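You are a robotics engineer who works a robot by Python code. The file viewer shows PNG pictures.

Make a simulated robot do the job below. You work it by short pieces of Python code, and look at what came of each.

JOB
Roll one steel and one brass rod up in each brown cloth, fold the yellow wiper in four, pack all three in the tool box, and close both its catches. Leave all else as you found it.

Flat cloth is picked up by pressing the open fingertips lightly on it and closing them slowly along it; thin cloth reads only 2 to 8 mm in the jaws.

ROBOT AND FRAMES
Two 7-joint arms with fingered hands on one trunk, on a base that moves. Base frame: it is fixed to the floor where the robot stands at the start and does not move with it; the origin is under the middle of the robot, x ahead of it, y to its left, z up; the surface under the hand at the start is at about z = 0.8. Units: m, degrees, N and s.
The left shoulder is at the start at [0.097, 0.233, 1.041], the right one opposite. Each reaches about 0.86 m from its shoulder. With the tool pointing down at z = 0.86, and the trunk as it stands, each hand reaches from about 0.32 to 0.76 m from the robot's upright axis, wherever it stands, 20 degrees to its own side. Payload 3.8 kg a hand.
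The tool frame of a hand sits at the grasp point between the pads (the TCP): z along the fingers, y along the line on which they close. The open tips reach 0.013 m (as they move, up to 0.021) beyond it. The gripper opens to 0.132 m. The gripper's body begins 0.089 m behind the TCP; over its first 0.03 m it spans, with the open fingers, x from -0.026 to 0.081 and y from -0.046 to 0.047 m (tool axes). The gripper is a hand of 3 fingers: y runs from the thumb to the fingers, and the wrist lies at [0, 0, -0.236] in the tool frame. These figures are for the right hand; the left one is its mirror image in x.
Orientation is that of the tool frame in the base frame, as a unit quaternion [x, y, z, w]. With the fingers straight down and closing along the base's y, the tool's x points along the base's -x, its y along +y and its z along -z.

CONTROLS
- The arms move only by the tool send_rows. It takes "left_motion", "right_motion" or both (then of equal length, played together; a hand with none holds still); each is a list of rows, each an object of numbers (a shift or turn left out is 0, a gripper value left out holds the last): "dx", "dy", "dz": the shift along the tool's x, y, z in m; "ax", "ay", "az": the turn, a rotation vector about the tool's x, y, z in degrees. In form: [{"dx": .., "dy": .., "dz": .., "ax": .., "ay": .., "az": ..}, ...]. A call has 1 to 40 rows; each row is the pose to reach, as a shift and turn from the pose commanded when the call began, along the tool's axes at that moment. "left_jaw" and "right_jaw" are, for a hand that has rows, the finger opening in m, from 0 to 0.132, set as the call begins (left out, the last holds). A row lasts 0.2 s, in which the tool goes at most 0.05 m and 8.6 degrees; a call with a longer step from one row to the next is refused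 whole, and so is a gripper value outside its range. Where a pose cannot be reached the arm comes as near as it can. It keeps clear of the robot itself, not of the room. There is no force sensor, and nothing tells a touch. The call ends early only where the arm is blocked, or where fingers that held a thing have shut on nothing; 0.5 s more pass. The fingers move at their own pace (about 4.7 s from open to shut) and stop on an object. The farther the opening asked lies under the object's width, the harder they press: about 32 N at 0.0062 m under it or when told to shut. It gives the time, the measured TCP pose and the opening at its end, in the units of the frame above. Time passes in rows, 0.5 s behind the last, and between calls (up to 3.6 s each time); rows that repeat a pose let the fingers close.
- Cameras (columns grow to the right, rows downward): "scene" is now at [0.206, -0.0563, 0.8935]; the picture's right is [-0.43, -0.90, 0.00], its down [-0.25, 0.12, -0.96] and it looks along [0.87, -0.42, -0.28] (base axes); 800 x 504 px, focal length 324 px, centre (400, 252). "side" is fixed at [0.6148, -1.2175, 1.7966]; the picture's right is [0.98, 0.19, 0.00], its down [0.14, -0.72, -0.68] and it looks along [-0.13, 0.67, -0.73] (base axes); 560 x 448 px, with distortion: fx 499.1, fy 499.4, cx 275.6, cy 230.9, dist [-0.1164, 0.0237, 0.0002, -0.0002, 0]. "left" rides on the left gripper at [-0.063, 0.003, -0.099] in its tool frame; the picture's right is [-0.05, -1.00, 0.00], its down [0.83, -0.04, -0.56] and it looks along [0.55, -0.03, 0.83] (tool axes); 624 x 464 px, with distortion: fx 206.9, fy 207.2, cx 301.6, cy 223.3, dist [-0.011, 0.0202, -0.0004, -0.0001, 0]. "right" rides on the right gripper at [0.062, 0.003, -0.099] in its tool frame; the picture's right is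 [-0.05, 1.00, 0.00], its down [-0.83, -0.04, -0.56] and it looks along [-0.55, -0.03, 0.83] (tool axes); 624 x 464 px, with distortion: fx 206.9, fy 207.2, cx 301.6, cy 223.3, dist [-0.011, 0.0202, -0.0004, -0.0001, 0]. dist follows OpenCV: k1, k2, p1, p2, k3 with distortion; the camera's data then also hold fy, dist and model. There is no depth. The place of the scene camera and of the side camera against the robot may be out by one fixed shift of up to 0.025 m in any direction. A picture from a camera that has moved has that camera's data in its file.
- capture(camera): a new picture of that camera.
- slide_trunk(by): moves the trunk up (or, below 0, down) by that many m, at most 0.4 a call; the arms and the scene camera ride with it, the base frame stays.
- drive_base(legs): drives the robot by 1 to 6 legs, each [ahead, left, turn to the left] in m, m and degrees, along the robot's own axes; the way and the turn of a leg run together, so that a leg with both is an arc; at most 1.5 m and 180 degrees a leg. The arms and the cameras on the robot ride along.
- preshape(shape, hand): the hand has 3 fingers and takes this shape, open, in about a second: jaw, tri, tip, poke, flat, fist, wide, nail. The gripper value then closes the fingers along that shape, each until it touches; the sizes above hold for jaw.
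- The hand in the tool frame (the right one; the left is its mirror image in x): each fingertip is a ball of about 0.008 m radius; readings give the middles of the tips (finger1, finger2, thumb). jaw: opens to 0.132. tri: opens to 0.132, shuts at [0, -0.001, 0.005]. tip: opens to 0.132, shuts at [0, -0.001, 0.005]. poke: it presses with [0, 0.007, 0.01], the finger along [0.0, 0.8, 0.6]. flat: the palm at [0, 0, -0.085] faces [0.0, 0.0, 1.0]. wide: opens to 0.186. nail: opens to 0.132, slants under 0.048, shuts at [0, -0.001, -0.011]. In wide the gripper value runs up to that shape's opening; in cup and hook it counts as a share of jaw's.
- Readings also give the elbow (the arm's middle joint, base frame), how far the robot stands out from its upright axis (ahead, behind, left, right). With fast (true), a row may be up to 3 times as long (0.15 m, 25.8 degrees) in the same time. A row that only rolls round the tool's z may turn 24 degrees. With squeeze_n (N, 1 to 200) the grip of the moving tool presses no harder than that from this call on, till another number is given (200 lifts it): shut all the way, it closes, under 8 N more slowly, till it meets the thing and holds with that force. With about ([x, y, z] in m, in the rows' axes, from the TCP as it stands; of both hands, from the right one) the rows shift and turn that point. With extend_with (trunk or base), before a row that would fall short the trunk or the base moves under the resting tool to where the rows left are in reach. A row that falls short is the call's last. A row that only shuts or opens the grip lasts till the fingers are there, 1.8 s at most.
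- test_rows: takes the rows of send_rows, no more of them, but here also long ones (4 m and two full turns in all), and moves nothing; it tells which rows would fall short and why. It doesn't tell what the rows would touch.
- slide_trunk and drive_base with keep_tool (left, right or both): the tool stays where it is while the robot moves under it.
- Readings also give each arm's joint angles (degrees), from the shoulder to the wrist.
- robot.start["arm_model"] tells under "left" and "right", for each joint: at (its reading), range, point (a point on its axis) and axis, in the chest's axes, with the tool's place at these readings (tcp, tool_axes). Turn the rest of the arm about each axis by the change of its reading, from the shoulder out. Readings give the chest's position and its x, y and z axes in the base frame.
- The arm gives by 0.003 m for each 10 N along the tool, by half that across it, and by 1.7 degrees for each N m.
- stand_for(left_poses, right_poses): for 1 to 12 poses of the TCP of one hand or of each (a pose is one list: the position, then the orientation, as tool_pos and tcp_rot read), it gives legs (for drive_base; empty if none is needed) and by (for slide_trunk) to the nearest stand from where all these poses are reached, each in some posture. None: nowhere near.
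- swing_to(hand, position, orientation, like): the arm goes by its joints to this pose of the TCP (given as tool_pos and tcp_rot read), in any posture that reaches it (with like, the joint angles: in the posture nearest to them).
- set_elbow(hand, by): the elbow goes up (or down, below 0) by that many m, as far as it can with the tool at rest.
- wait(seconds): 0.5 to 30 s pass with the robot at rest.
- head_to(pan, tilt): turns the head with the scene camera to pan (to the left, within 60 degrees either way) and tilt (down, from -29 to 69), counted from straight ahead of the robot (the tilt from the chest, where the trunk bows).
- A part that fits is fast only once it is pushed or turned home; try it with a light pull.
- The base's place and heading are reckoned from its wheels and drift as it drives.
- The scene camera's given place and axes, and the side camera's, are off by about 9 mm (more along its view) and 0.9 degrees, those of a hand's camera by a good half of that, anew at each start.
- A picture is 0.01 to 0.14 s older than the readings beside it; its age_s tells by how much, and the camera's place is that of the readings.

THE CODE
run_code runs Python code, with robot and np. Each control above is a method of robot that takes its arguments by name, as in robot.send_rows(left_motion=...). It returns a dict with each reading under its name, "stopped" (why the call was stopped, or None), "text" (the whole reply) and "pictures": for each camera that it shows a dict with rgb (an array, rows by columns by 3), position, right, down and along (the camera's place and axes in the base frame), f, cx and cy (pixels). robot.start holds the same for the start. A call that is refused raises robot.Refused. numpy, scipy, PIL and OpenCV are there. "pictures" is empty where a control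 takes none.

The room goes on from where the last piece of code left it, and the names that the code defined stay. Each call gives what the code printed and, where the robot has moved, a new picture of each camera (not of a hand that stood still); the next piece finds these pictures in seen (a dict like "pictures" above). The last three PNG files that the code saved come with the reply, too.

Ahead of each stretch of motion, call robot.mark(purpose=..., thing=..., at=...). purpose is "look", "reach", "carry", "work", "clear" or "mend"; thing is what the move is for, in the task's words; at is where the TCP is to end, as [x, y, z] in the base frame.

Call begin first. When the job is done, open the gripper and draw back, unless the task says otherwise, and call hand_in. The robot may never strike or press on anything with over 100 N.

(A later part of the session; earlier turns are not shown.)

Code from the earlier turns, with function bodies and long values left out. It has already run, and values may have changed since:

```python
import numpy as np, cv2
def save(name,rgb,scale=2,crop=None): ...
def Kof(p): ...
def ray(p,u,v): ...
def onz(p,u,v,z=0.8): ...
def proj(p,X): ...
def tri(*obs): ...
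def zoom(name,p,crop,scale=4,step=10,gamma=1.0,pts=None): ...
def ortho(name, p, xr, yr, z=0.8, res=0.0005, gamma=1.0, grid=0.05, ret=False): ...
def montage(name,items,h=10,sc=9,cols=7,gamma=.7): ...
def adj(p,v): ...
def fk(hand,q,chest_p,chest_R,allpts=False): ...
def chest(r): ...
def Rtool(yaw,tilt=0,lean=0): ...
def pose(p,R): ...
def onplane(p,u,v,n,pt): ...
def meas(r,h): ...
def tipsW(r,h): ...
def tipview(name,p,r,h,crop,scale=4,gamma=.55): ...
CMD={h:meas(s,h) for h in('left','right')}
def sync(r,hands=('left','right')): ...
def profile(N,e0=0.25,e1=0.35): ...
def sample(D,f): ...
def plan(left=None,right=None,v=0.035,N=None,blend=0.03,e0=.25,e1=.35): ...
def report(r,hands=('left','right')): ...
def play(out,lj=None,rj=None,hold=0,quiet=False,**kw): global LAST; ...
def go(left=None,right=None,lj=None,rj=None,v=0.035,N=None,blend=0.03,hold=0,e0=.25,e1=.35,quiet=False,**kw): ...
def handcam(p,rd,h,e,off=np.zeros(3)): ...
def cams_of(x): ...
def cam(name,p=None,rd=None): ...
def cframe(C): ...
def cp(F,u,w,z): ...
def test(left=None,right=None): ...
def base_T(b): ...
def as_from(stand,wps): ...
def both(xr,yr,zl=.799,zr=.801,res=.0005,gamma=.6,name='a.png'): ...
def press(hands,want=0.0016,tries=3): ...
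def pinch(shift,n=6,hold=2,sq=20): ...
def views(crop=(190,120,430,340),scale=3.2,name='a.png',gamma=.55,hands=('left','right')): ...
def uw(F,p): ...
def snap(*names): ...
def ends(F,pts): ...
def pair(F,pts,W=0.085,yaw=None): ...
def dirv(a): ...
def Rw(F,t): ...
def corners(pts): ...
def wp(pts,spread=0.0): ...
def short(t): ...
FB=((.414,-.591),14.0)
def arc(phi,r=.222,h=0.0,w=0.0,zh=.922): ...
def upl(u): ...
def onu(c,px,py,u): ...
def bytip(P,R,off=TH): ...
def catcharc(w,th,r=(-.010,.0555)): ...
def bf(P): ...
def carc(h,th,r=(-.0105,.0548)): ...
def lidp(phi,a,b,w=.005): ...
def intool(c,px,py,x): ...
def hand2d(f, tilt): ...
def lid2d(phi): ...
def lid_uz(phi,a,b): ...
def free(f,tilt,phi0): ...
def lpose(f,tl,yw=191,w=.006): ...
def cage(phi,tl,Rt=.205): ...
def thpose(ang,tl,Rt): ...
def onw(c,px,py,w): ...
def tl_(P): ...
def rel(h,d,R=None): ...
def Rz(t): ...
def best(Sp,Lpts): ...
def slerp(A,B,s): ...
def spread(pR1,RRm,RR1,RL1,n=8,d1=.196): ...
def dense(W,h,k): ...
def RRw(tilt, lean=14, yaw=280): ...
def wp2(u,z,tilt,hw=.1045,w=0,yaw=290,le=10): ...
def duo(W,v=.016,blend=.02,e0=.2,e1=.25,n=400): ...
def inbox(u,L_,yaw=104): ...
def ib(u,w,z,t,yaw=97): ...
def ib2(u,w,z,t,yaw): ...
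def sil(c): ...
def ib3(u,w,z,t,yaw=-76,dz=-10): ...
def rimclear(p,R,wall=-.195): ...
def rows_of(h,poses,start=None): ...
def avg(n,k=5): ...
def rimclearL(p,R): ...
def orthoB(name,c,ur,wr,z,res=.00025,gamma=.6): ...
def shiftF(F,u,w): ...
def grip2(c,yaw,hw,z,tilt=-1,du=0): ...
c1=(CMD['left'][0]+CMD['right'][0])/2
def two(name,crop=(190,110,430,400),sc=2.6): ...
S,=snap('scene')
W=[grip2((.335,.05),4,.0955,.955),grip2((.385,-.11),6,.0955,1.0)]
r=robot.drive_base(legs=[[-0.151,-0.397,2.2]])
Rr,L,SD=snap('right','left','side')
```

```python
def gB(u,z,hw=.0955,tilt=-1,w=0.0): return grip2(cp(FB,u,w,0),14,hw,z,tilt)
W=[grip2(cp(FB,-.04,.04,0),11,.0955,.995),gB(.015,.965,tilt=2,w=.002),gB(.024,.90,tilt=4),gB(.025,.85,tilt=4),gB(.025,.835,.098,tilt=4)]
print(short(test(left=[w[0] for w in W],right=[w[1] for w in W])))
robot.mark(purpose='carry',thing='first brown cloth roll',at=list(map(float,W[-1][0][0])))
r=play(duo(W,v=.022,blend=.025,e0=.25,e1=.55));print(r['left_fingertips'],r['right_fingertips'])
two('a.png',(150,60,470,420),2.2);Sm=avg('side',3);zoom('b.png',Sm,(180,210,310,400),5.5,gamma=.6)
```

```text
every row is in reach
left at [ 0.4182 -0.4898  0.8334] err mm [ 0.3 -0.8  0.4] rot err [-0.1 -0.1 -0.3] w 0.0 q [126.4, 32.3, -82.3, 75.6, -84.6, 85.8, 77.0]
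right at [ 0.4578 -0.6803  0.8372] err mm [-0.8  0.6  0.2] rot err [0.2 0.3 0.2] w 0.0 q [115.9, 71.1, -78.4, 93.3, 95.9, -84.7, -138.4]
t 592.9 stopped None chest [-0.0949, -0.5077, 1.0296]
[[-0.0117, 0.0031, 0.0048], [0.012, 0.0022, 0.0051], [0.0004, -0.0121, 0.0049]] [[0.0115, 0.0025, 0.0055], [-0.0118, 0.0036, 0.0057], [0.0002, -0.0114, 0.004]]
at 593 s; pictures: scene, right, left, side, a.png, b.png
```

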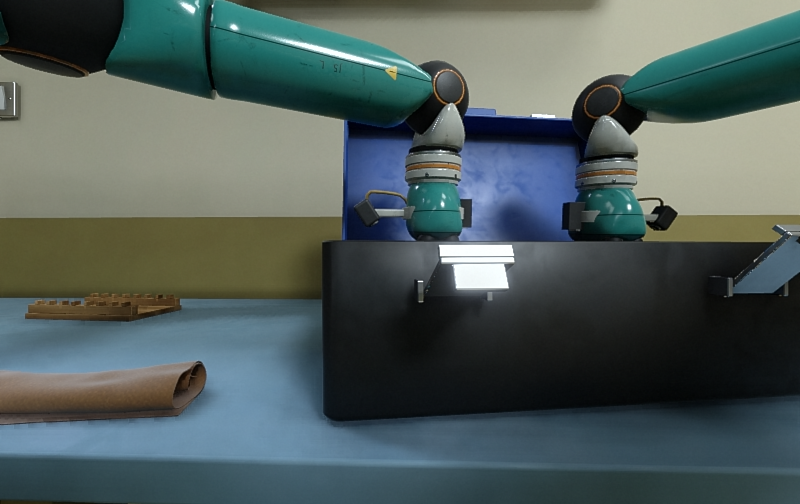

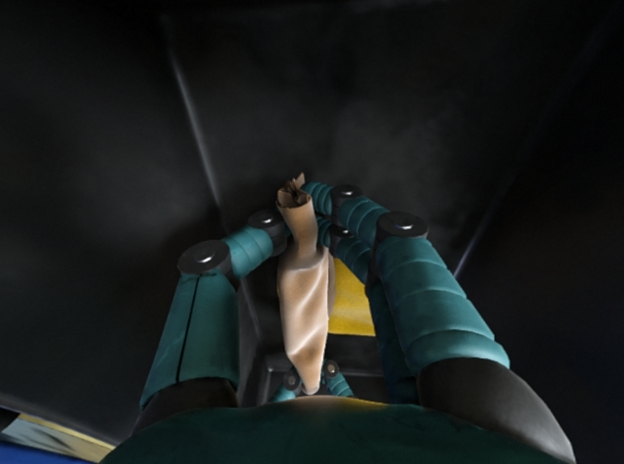

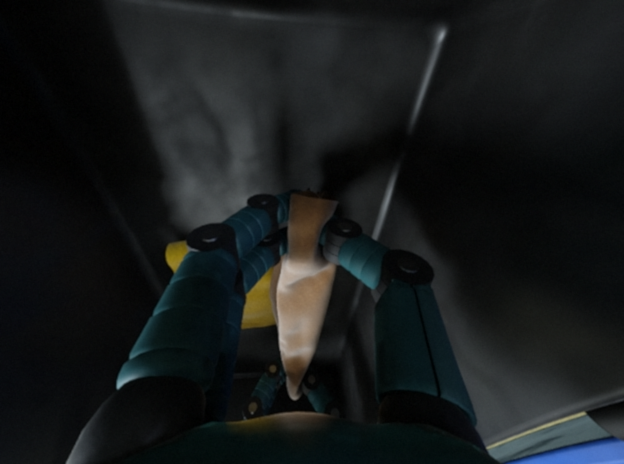

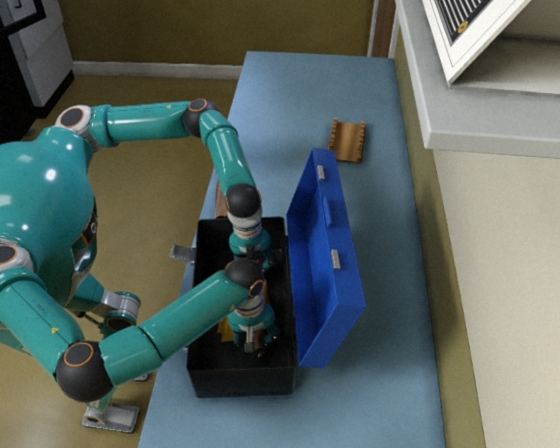

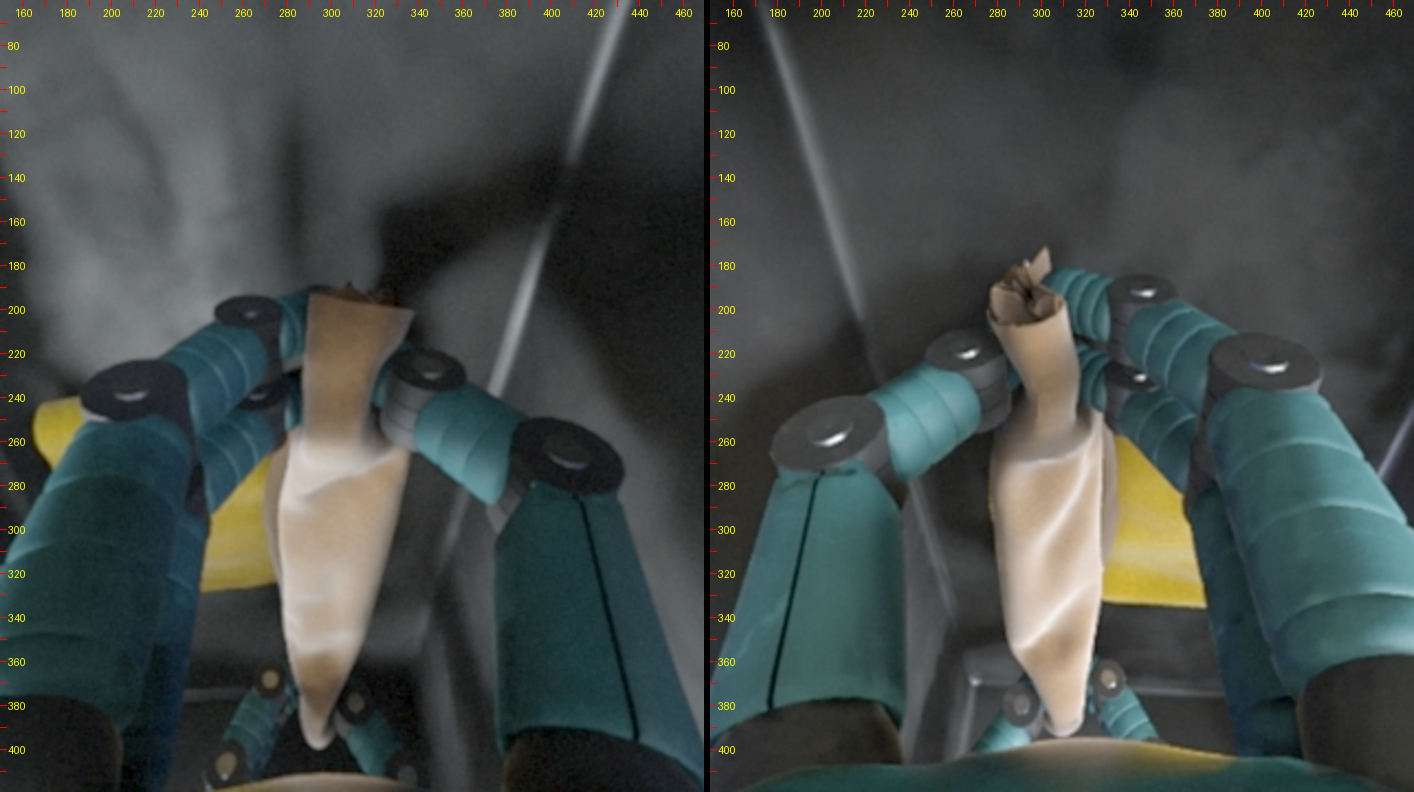

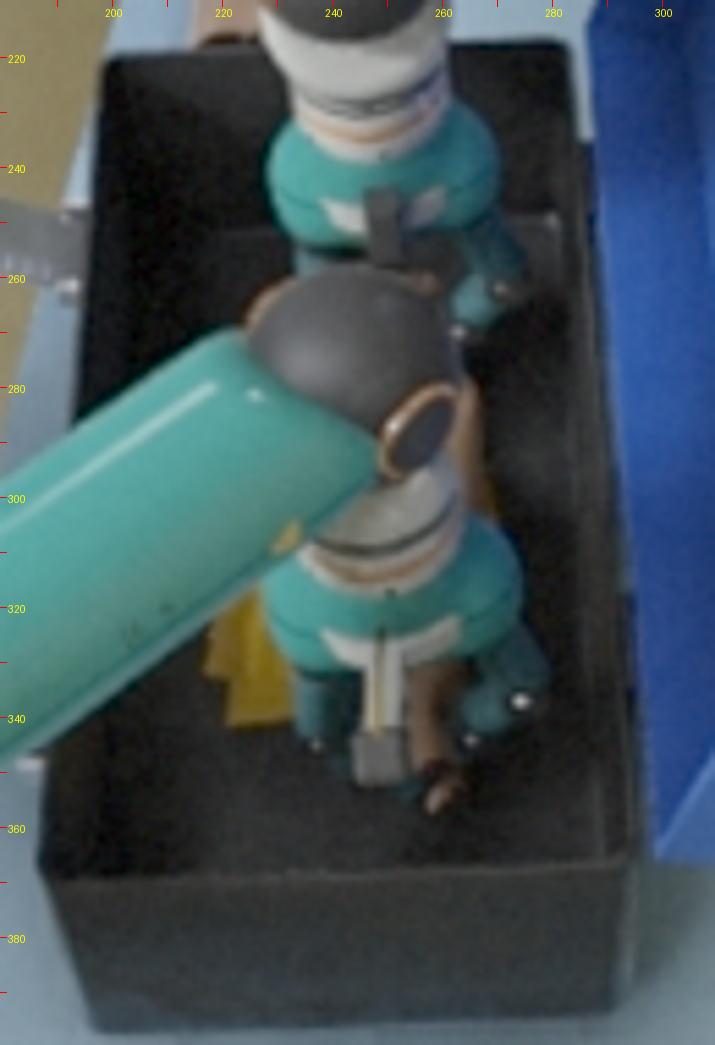

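```python
r=play(duo([gB(.025,.829,.0995,tilt=3)],v=.004),quiet=True)
robot.mark(purpose='clear',thing='first brown cloth roll',at=list(map(float,gB(.015,.95)[0][0])))
o=duo([gB(.024,.865,.099,tilt=3),gB(.015,.93,.098,tilt=2)],v=.02,e0=.45,e1=.2);o={h:[CMD[h]]*5+o[h] for h in o}
r=play(o,lj=.03,rj=.03)
Rr,L=avg('right',2),avg('left',2)
orthoB('a.png',L,(-.11,.11),(-.05,.2),.825,res=.0004);orthoB('b.png',Rr,(-.11,.11),(-.2,.05),.828,res=.0004)
```

```text
left at [ 0.4081 -0.4915  0.9285] err mm [-0.1 -0.1  0.5] rot err [-0.  -0.3  0.1] w 0.031 q [133.9, 33.1, -77.6, 71.6, -77.8, 95.1, 75.1]
right at [ 0.4486 -0.6832  0.933 ] err mm [-0.3  0.1  1. ] rot err [ 0.1 -0.3  0.1] w 0.0306 q [124.5, 71.7, -74.7, 89.4, 102.2, -96.9, -139.9]
t 597.4 stopped None chest [-0.0953, -0.5077, 1.0301]
at 597 s; pictures: scene, right, left, side, a.png, b.png
```

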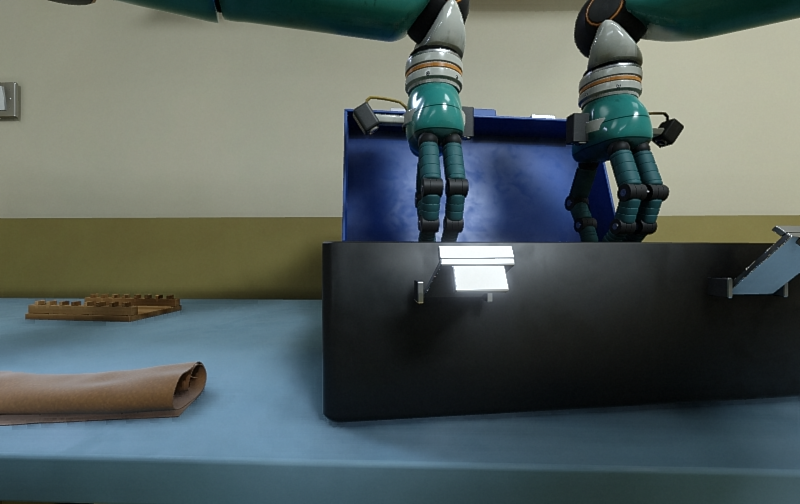

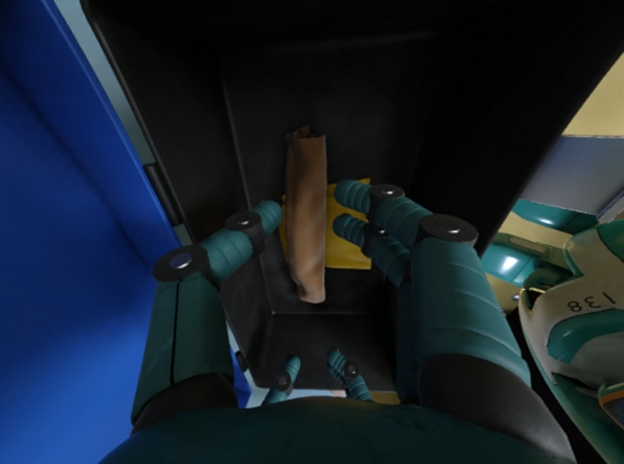

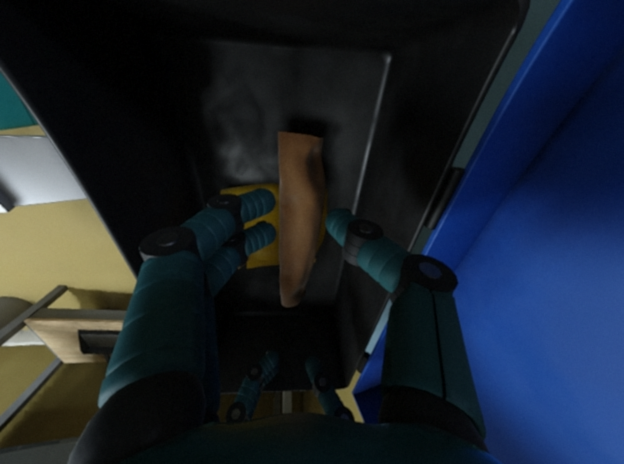

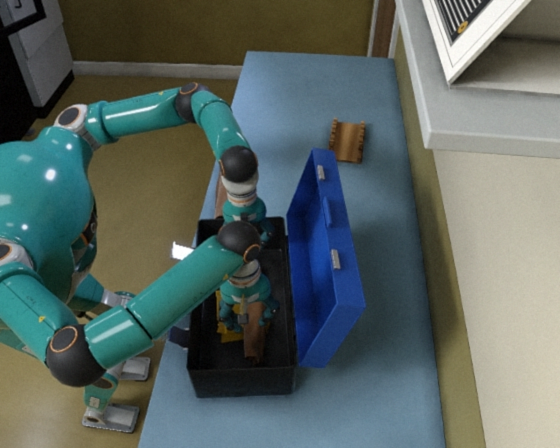

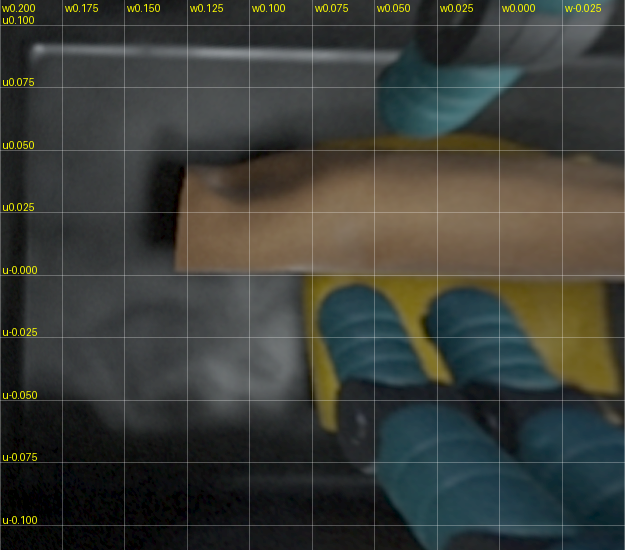

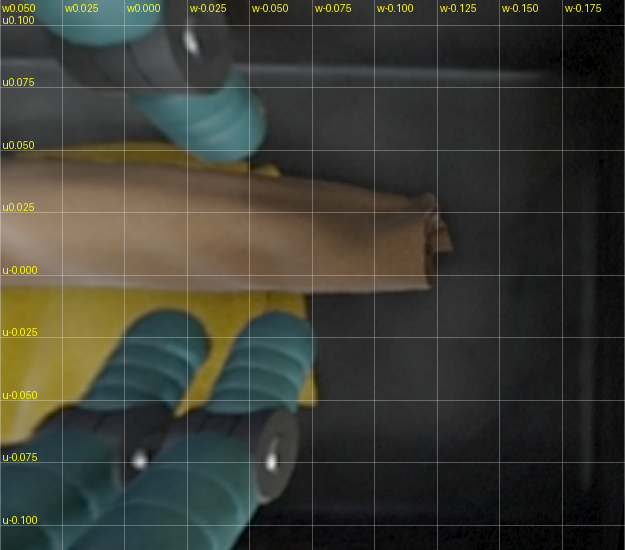

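```python
W=[gB(-.005,.965,.10,w=.03),grip2((.33,-.36),11,.102,.965),grip2((.275,-.20),9.3,.102,.93),grip2((.268,-.18),9.3,.102,.865)]
print(short(test(left=[w[0] for w in W],right=[w[1] for w in W])))
robot.mark(purpose='reach',thing='second brown cloth roll',at=list(map(float,W[-1][0][0])))
r=play(duo(W,v=.045,blend=.04,e0=.2,e1=.35),lj=.062,rj=.062)
both((.19,.35),(-.35,-.02),zl=.808,zr=.812,res=.0004,name='a.png')
```

```text
every row is in reach
left at [ 0.2548 -0.0785  0.8628] err mm [-0.2  0.3 -0.2] rot err [-0.   0.1 -0. ] w 0.0612 q [109.5, 104.3, -75.4, 113.4, -75.7, 86.8, 36.9]
right at [ 0.2798 -0.2812  0.8668] err mm [-1.2  0.  -0.2] rot err [-0.2 -0.1  0.1] w 0.0616 q [134.8, 11.9, -79.8, 66.7, 103.6, -89.2, -98.5]
t 600.8 stopped None chest [-0.0955, -0.5077, 1.0309]
at 601 s; pictures: scene, right, left, side, a.png
```

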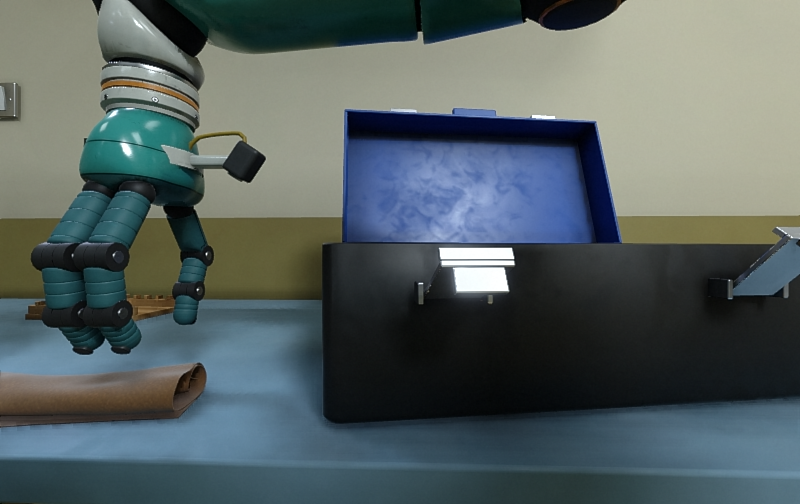

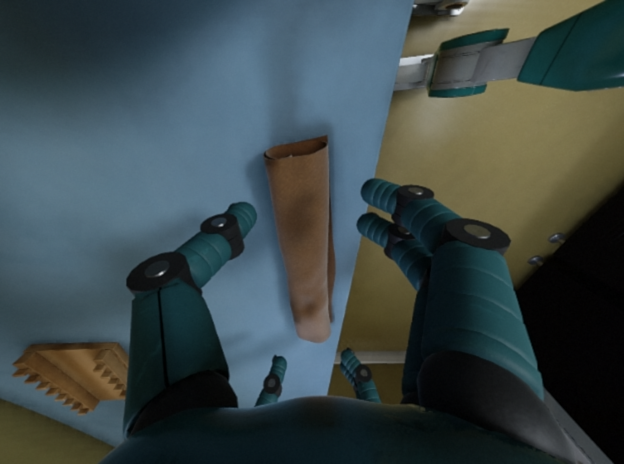

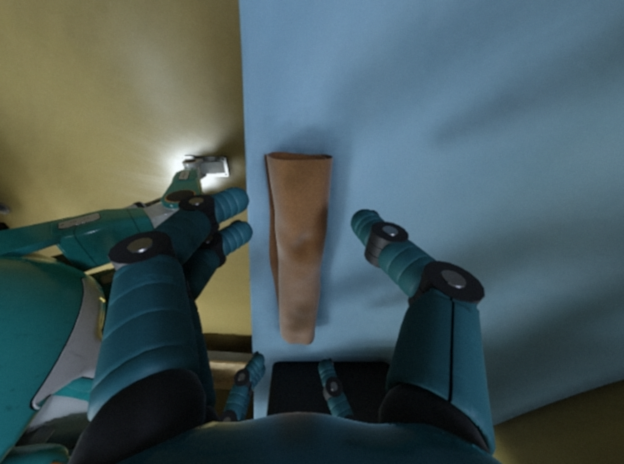

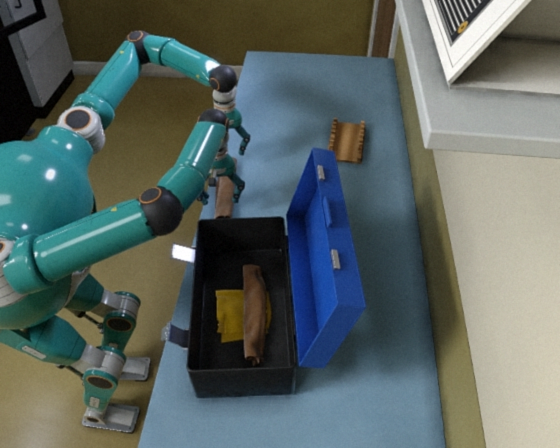

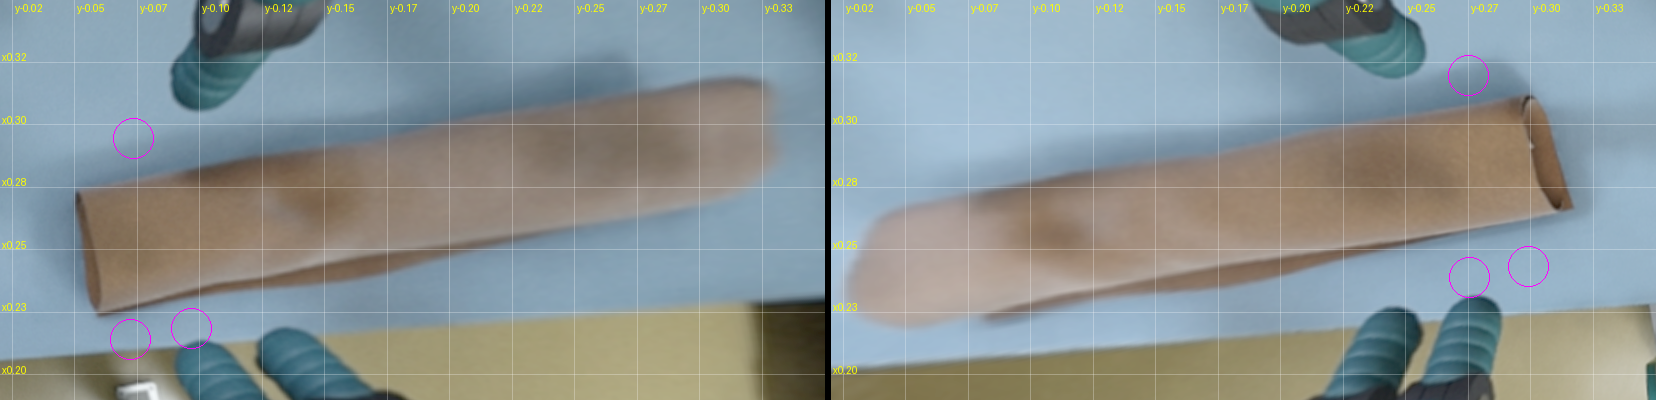

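```python
pl=np.array([.2545,-.0812,.8102]);pr=np.array([.2828,-.2828,.8138]);Rv=Rtool(188.5,-1)
robot.mark(purpose='reach',thing='ends of the second roll',at=list(map(float,pl)))
r=go(left=[(pl+[0,0,.03],Rv),(pl,Rv)],right=[(pr+[0,0,.03],Rv),(pr,Rv)],lj=.057,rj=.057,v=.012,blend=.01)
press(['left','right'],want=.0012)
both((.19,.33),(-.35,-.02),zl=.803,zr=.807,res=.0004,name='a.png')
```

```text
left at [ 0.2539 -0.0814  0.8111] err mm [-0.6 -0.2  0.9] rot err [-0.   0.1 -0.2] w 0.0564 q [104.0, 103.0, -78.1, 115.1, -79.8, 79.1, 38.2]
right at [ 0.2818 -0.2832  0.815 ] err mm [-1.  -0.4  1.2] rot err [ 0.  -0.1 -0.1] w 0.0561 q [130.7, 11.2, -83.4, 68.2, 101.0, -84.4, -97.9]
t 602.5 stopped None chest [-0.0957, -0.5079, 1.0305]
at 602 s; pictures: scene, right, left, side, a.png
```

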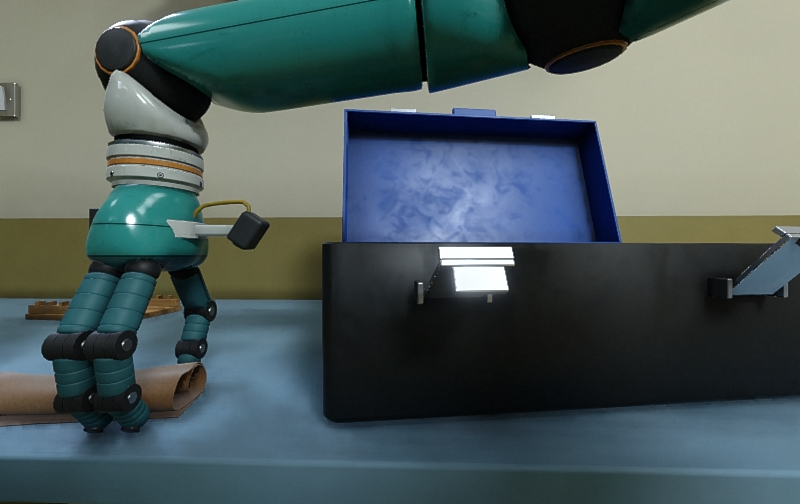

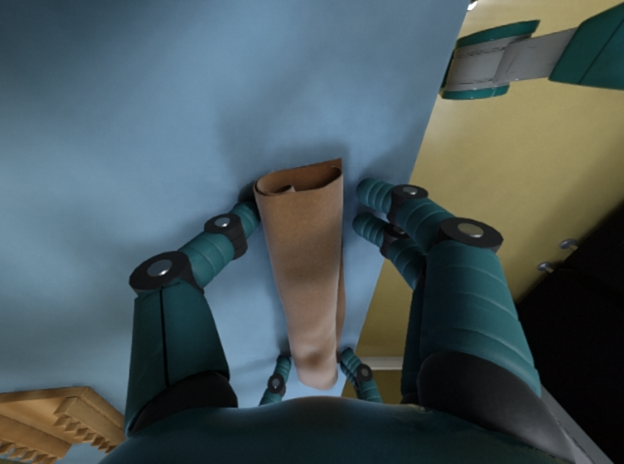

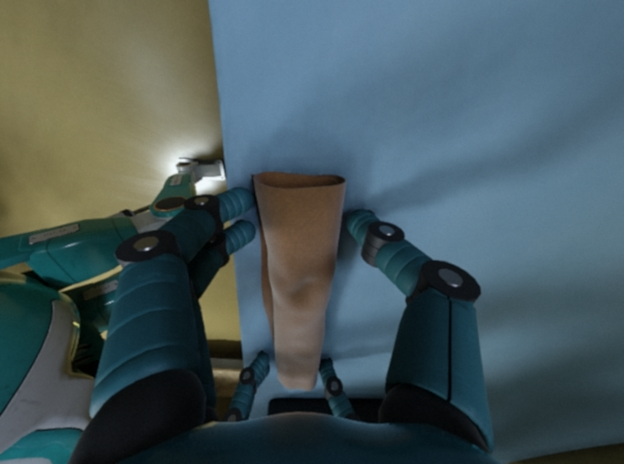

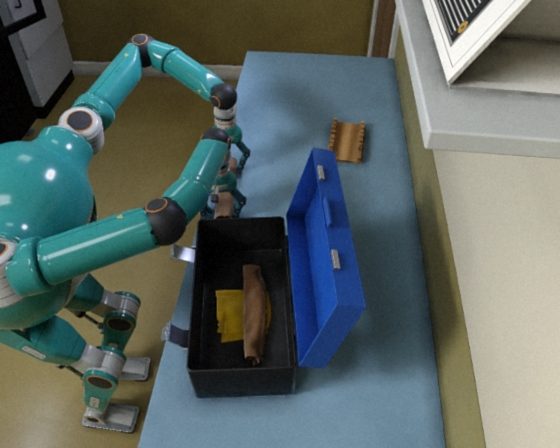

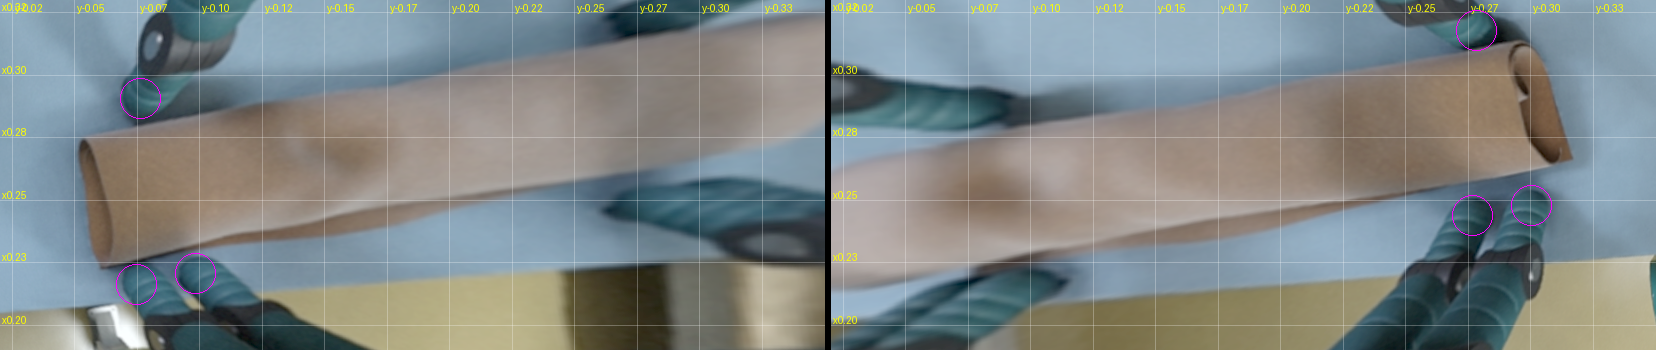

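```python
r=pinch({'left':(0.001,0,0.0002),'right':(0.002,0,0.0002)},n=9,hold=2,sq=32)
print(r['left_fingertips'],r['right_fingertips'])
c2=(CMD['left'][0]+CMD['right'][0])/2;print(c2,grip2(c2,9.8,.1018,.812)[0][0],grip2(c2,9.8,.1018,.812)[1][0],CMD['left'][0],CMD['right'][0])
two('a.png')
```

```text
left at [ 0.2538 -0.082   0.8121] err mm [-1.7 -0.8  1.7] rot err [-0.1 -0.  -0.3] w 0.0 q [104.1, 102.9, -78.0, 115.0, -79.7, 79.3, 38.0]
right at [ 0.2819 -0.2821  0.816 ] err mm [-2.9  0.7  2. ] rot err [ 0.2 -0.1  0. ] w 0.0 q [130.7, 11.0, -83.2, 67.7, 101.0, -84.5, -98.3]
t 607.2 stopped None chest [-0.0959, -0.5082, 1.0303]
[[-0.0124, 0.0049, 0.0061], [0.0121, 0.003, 0.0066], [-0.0008, -0.0119, 0.0033]] [[0.012, 0.0036, 0.006], [-0.0119, 0.0052, 0.0046], [-0.001, -0.0098, 0.0038]]
[ 0.2702 -0.182   0.8122] [ 0.2563 -0.0811  0.81  ] [ 0.284  -0.2829  0.814 ] [ 0.2555 -0.0812  0.8104] [ 0.2848 -0.2828  0.814 ]
at 607 s; pictures: scene, right, left, side, a.png
```

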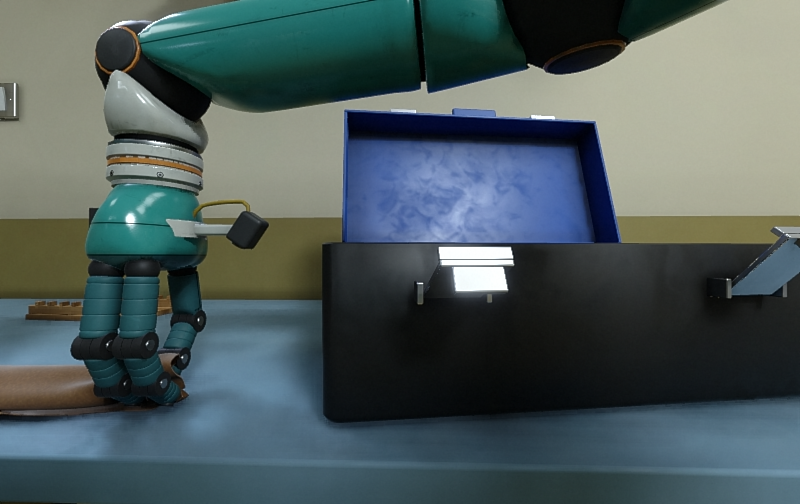

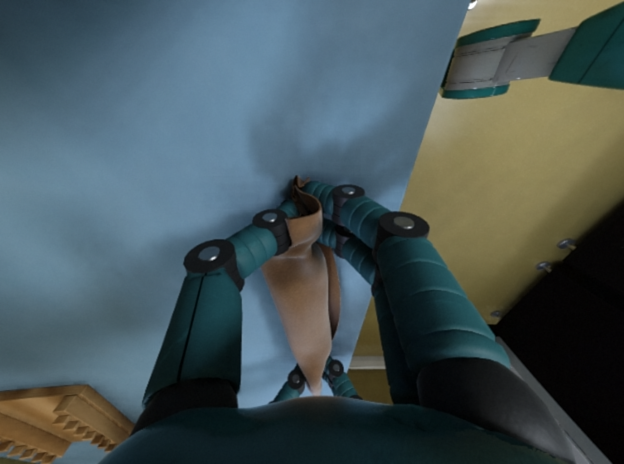

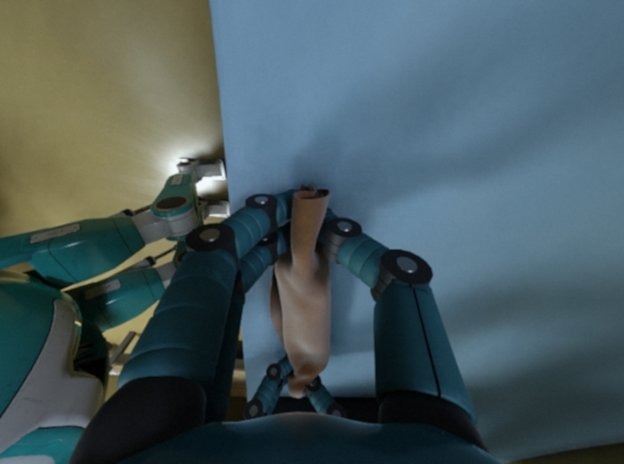

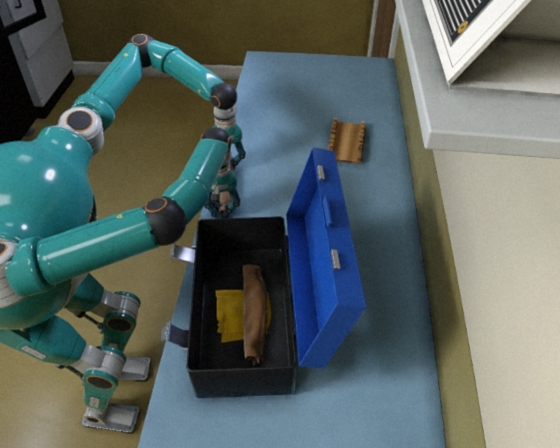

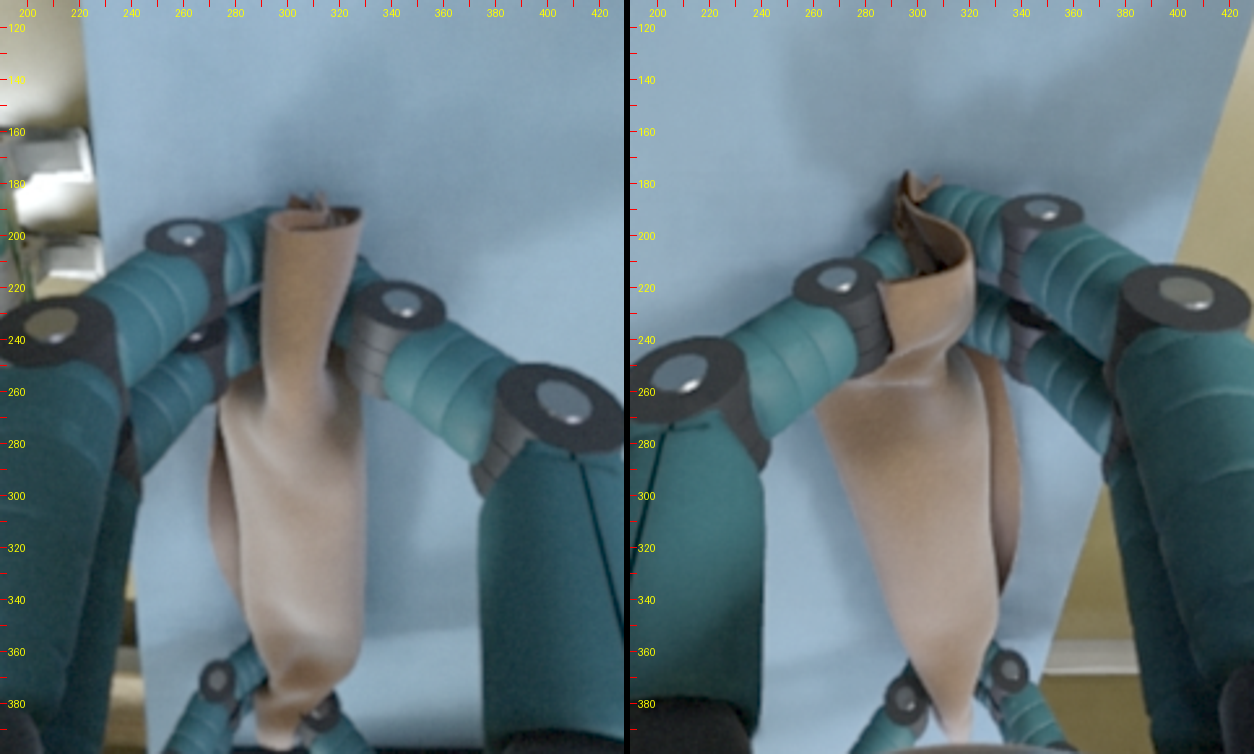

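```python
robot.mark(purpose='carry',thing='second brown cloth roll',at=list(map(float,gB(-.033,.829)[0][0])))
W=[grip2(c2,9.8,.099,.822),grip2(c2+[.003,0,0],9.8,.0955,.845),grip2(c2+[.018,-.005,0],10,.0955,.885)]
r=play(duo(W,v=.010,blend=.01));print(r['left_fingertips'],r['right_fingertips'])
two('a.png');S,=snap('scene');zoom('b.png',S,(0,200,300,440),3.5,gamma=.6)
```

```text
left at [ 0.2751 -0.0923  0.8831] err mm [0.1 0.  0.1] rot err [-0.   0.1 -0.2] w 0.0 q [115.6, 100.2, -77.4, 110.0, -74.7, 90.4, 38.9]
right at [ 0.3002 -0.2817  0.8872] err mm [-1.1 -0.   0.2] rot err [-0.   0.1  0. ] w 0.0 q [136.8, 11.7, -79.8, 61.1, 105.5, -91.0, -103.9]
t 609.7 stopped None chest [-0.0953, -0.5074, 1.0302]
[[-0.0124, 0.0049, 0.0061], [0.0121, 0.003, 0.0066], [-0.0008, -0.0119, 0.0033]] [[0.012, 0.0036, 0.006], [-0.0119, 0.0046, 0.0044], [-0.001, -0.0098, 0.0038]]
at 610 s; pictures: scene, right, left, side, a.png, b.png
```

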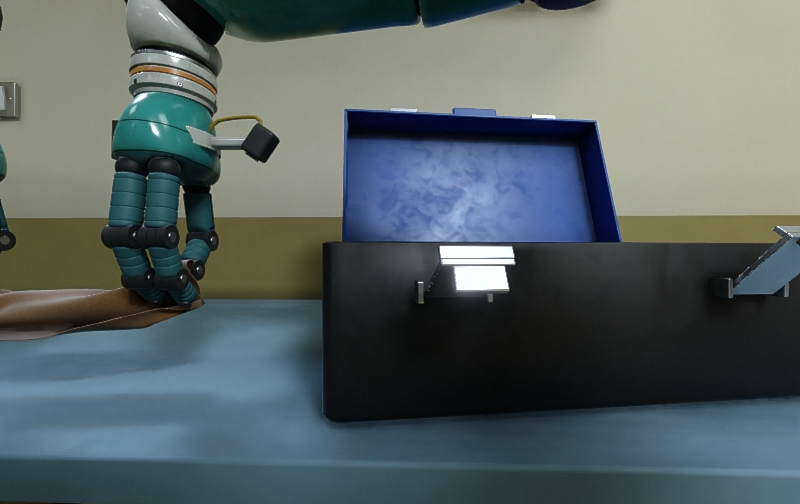

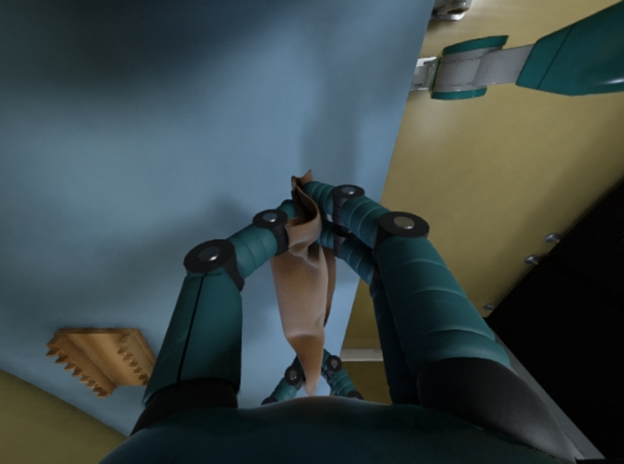

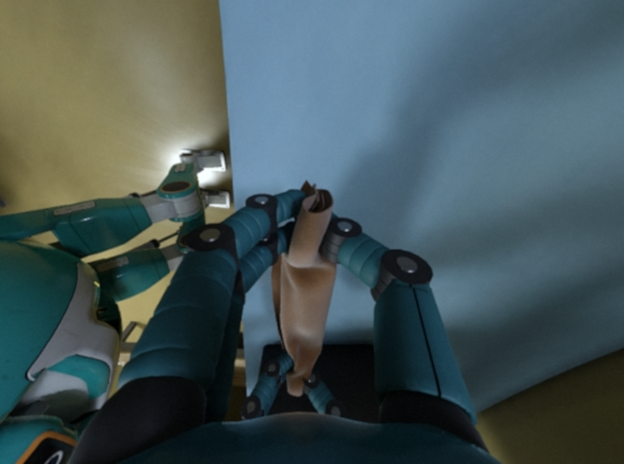

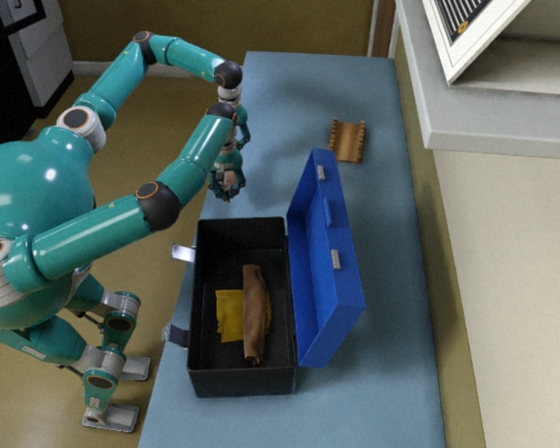

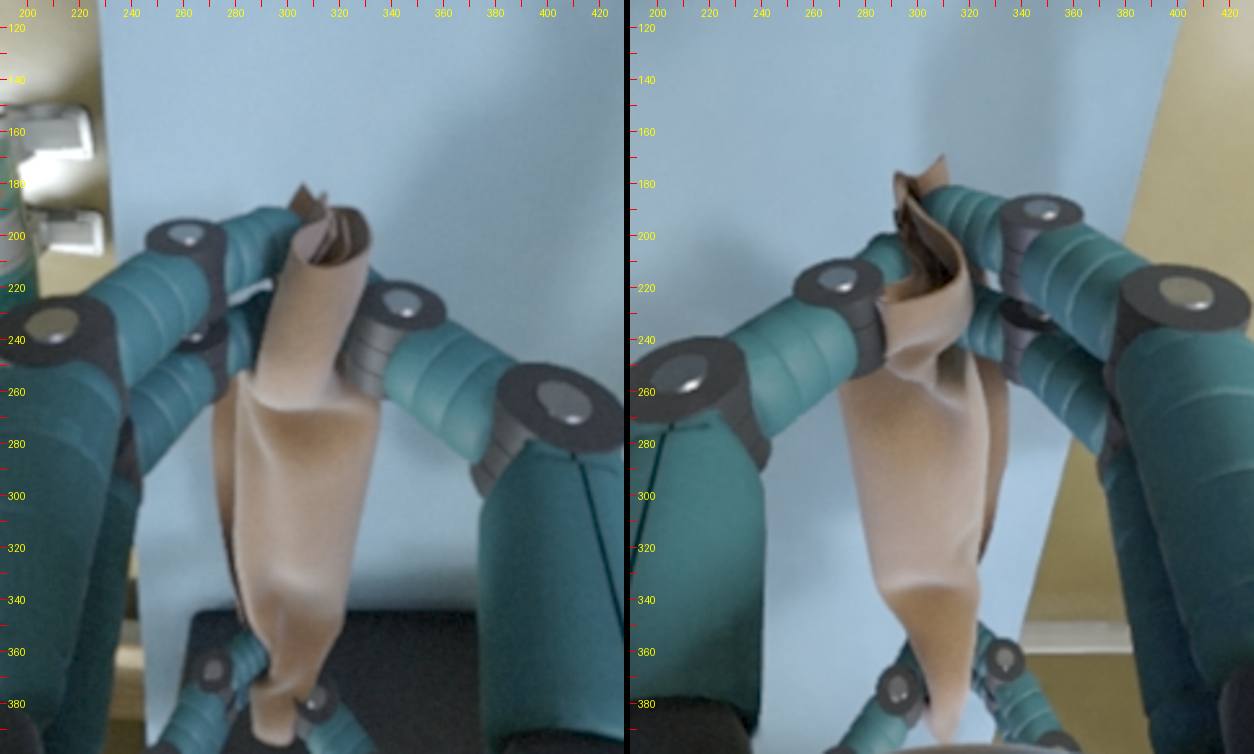

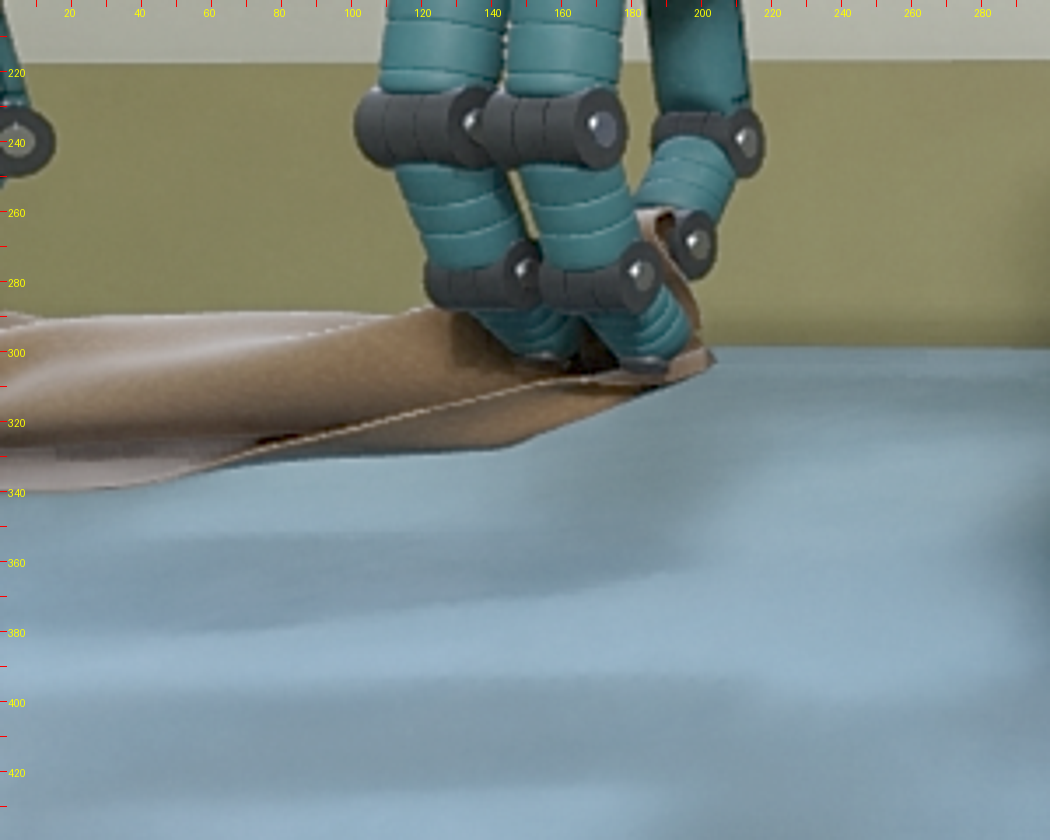

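```python
W=[grip2((.305,-.225),10.5,.0955,.975),grip2((.345,-.42),12.5,.0955,.99),gB(-.030,.975,w=.02),gB(-.033,.92,tilt=-2),gB(-.035,.855,tilt=-3),gB(-.035,.838,.0975,tilt=-3)]
print(short(test(left=[w[0] for w in W],right=[w[1] for w in W])))
r=play(duo(W,v=.028,blend=.03,e0=.2,e1=.45));print(r['left_fingertips'],r['right_fingertips'])
two('a.png',(150,60,470,420),2.2)
```

```text
every row is in reach
left at [ 0.3596 -0.5043  0.8359] err mm [-0.2 -0.3 -0.1] rot err [-0.2  0.1 -0.1] w 0.0 q [125.9, 33.6, -80.6, 83.2, -78.5, 87.6, 83.0]
right at [ 0.4005 -0.6951  0.8402] err mm [ 0.3 -0.2  0.2] rot err [-0.1 -0.2 -0.1] w 0.0 q [114.9, 75.5, -77.3, 101.7, 100.6, -89.6, -134.3]
t 616.4 stopped None chest [-0.0952, -0.5077, 1.0304]
[[-0.0124, 0.0049, 0.0061], [0.0121, 0.003, 0.0066], [-0.0008, -0.0119, 0.0033]] [[0.012, 0.0036, 0.006], [-0.0119, 0.0046, 0.0044], [-0.001, -0.0098, 0.0038]]
at 617 s; pictures: scene, right, left, side, a.png
```

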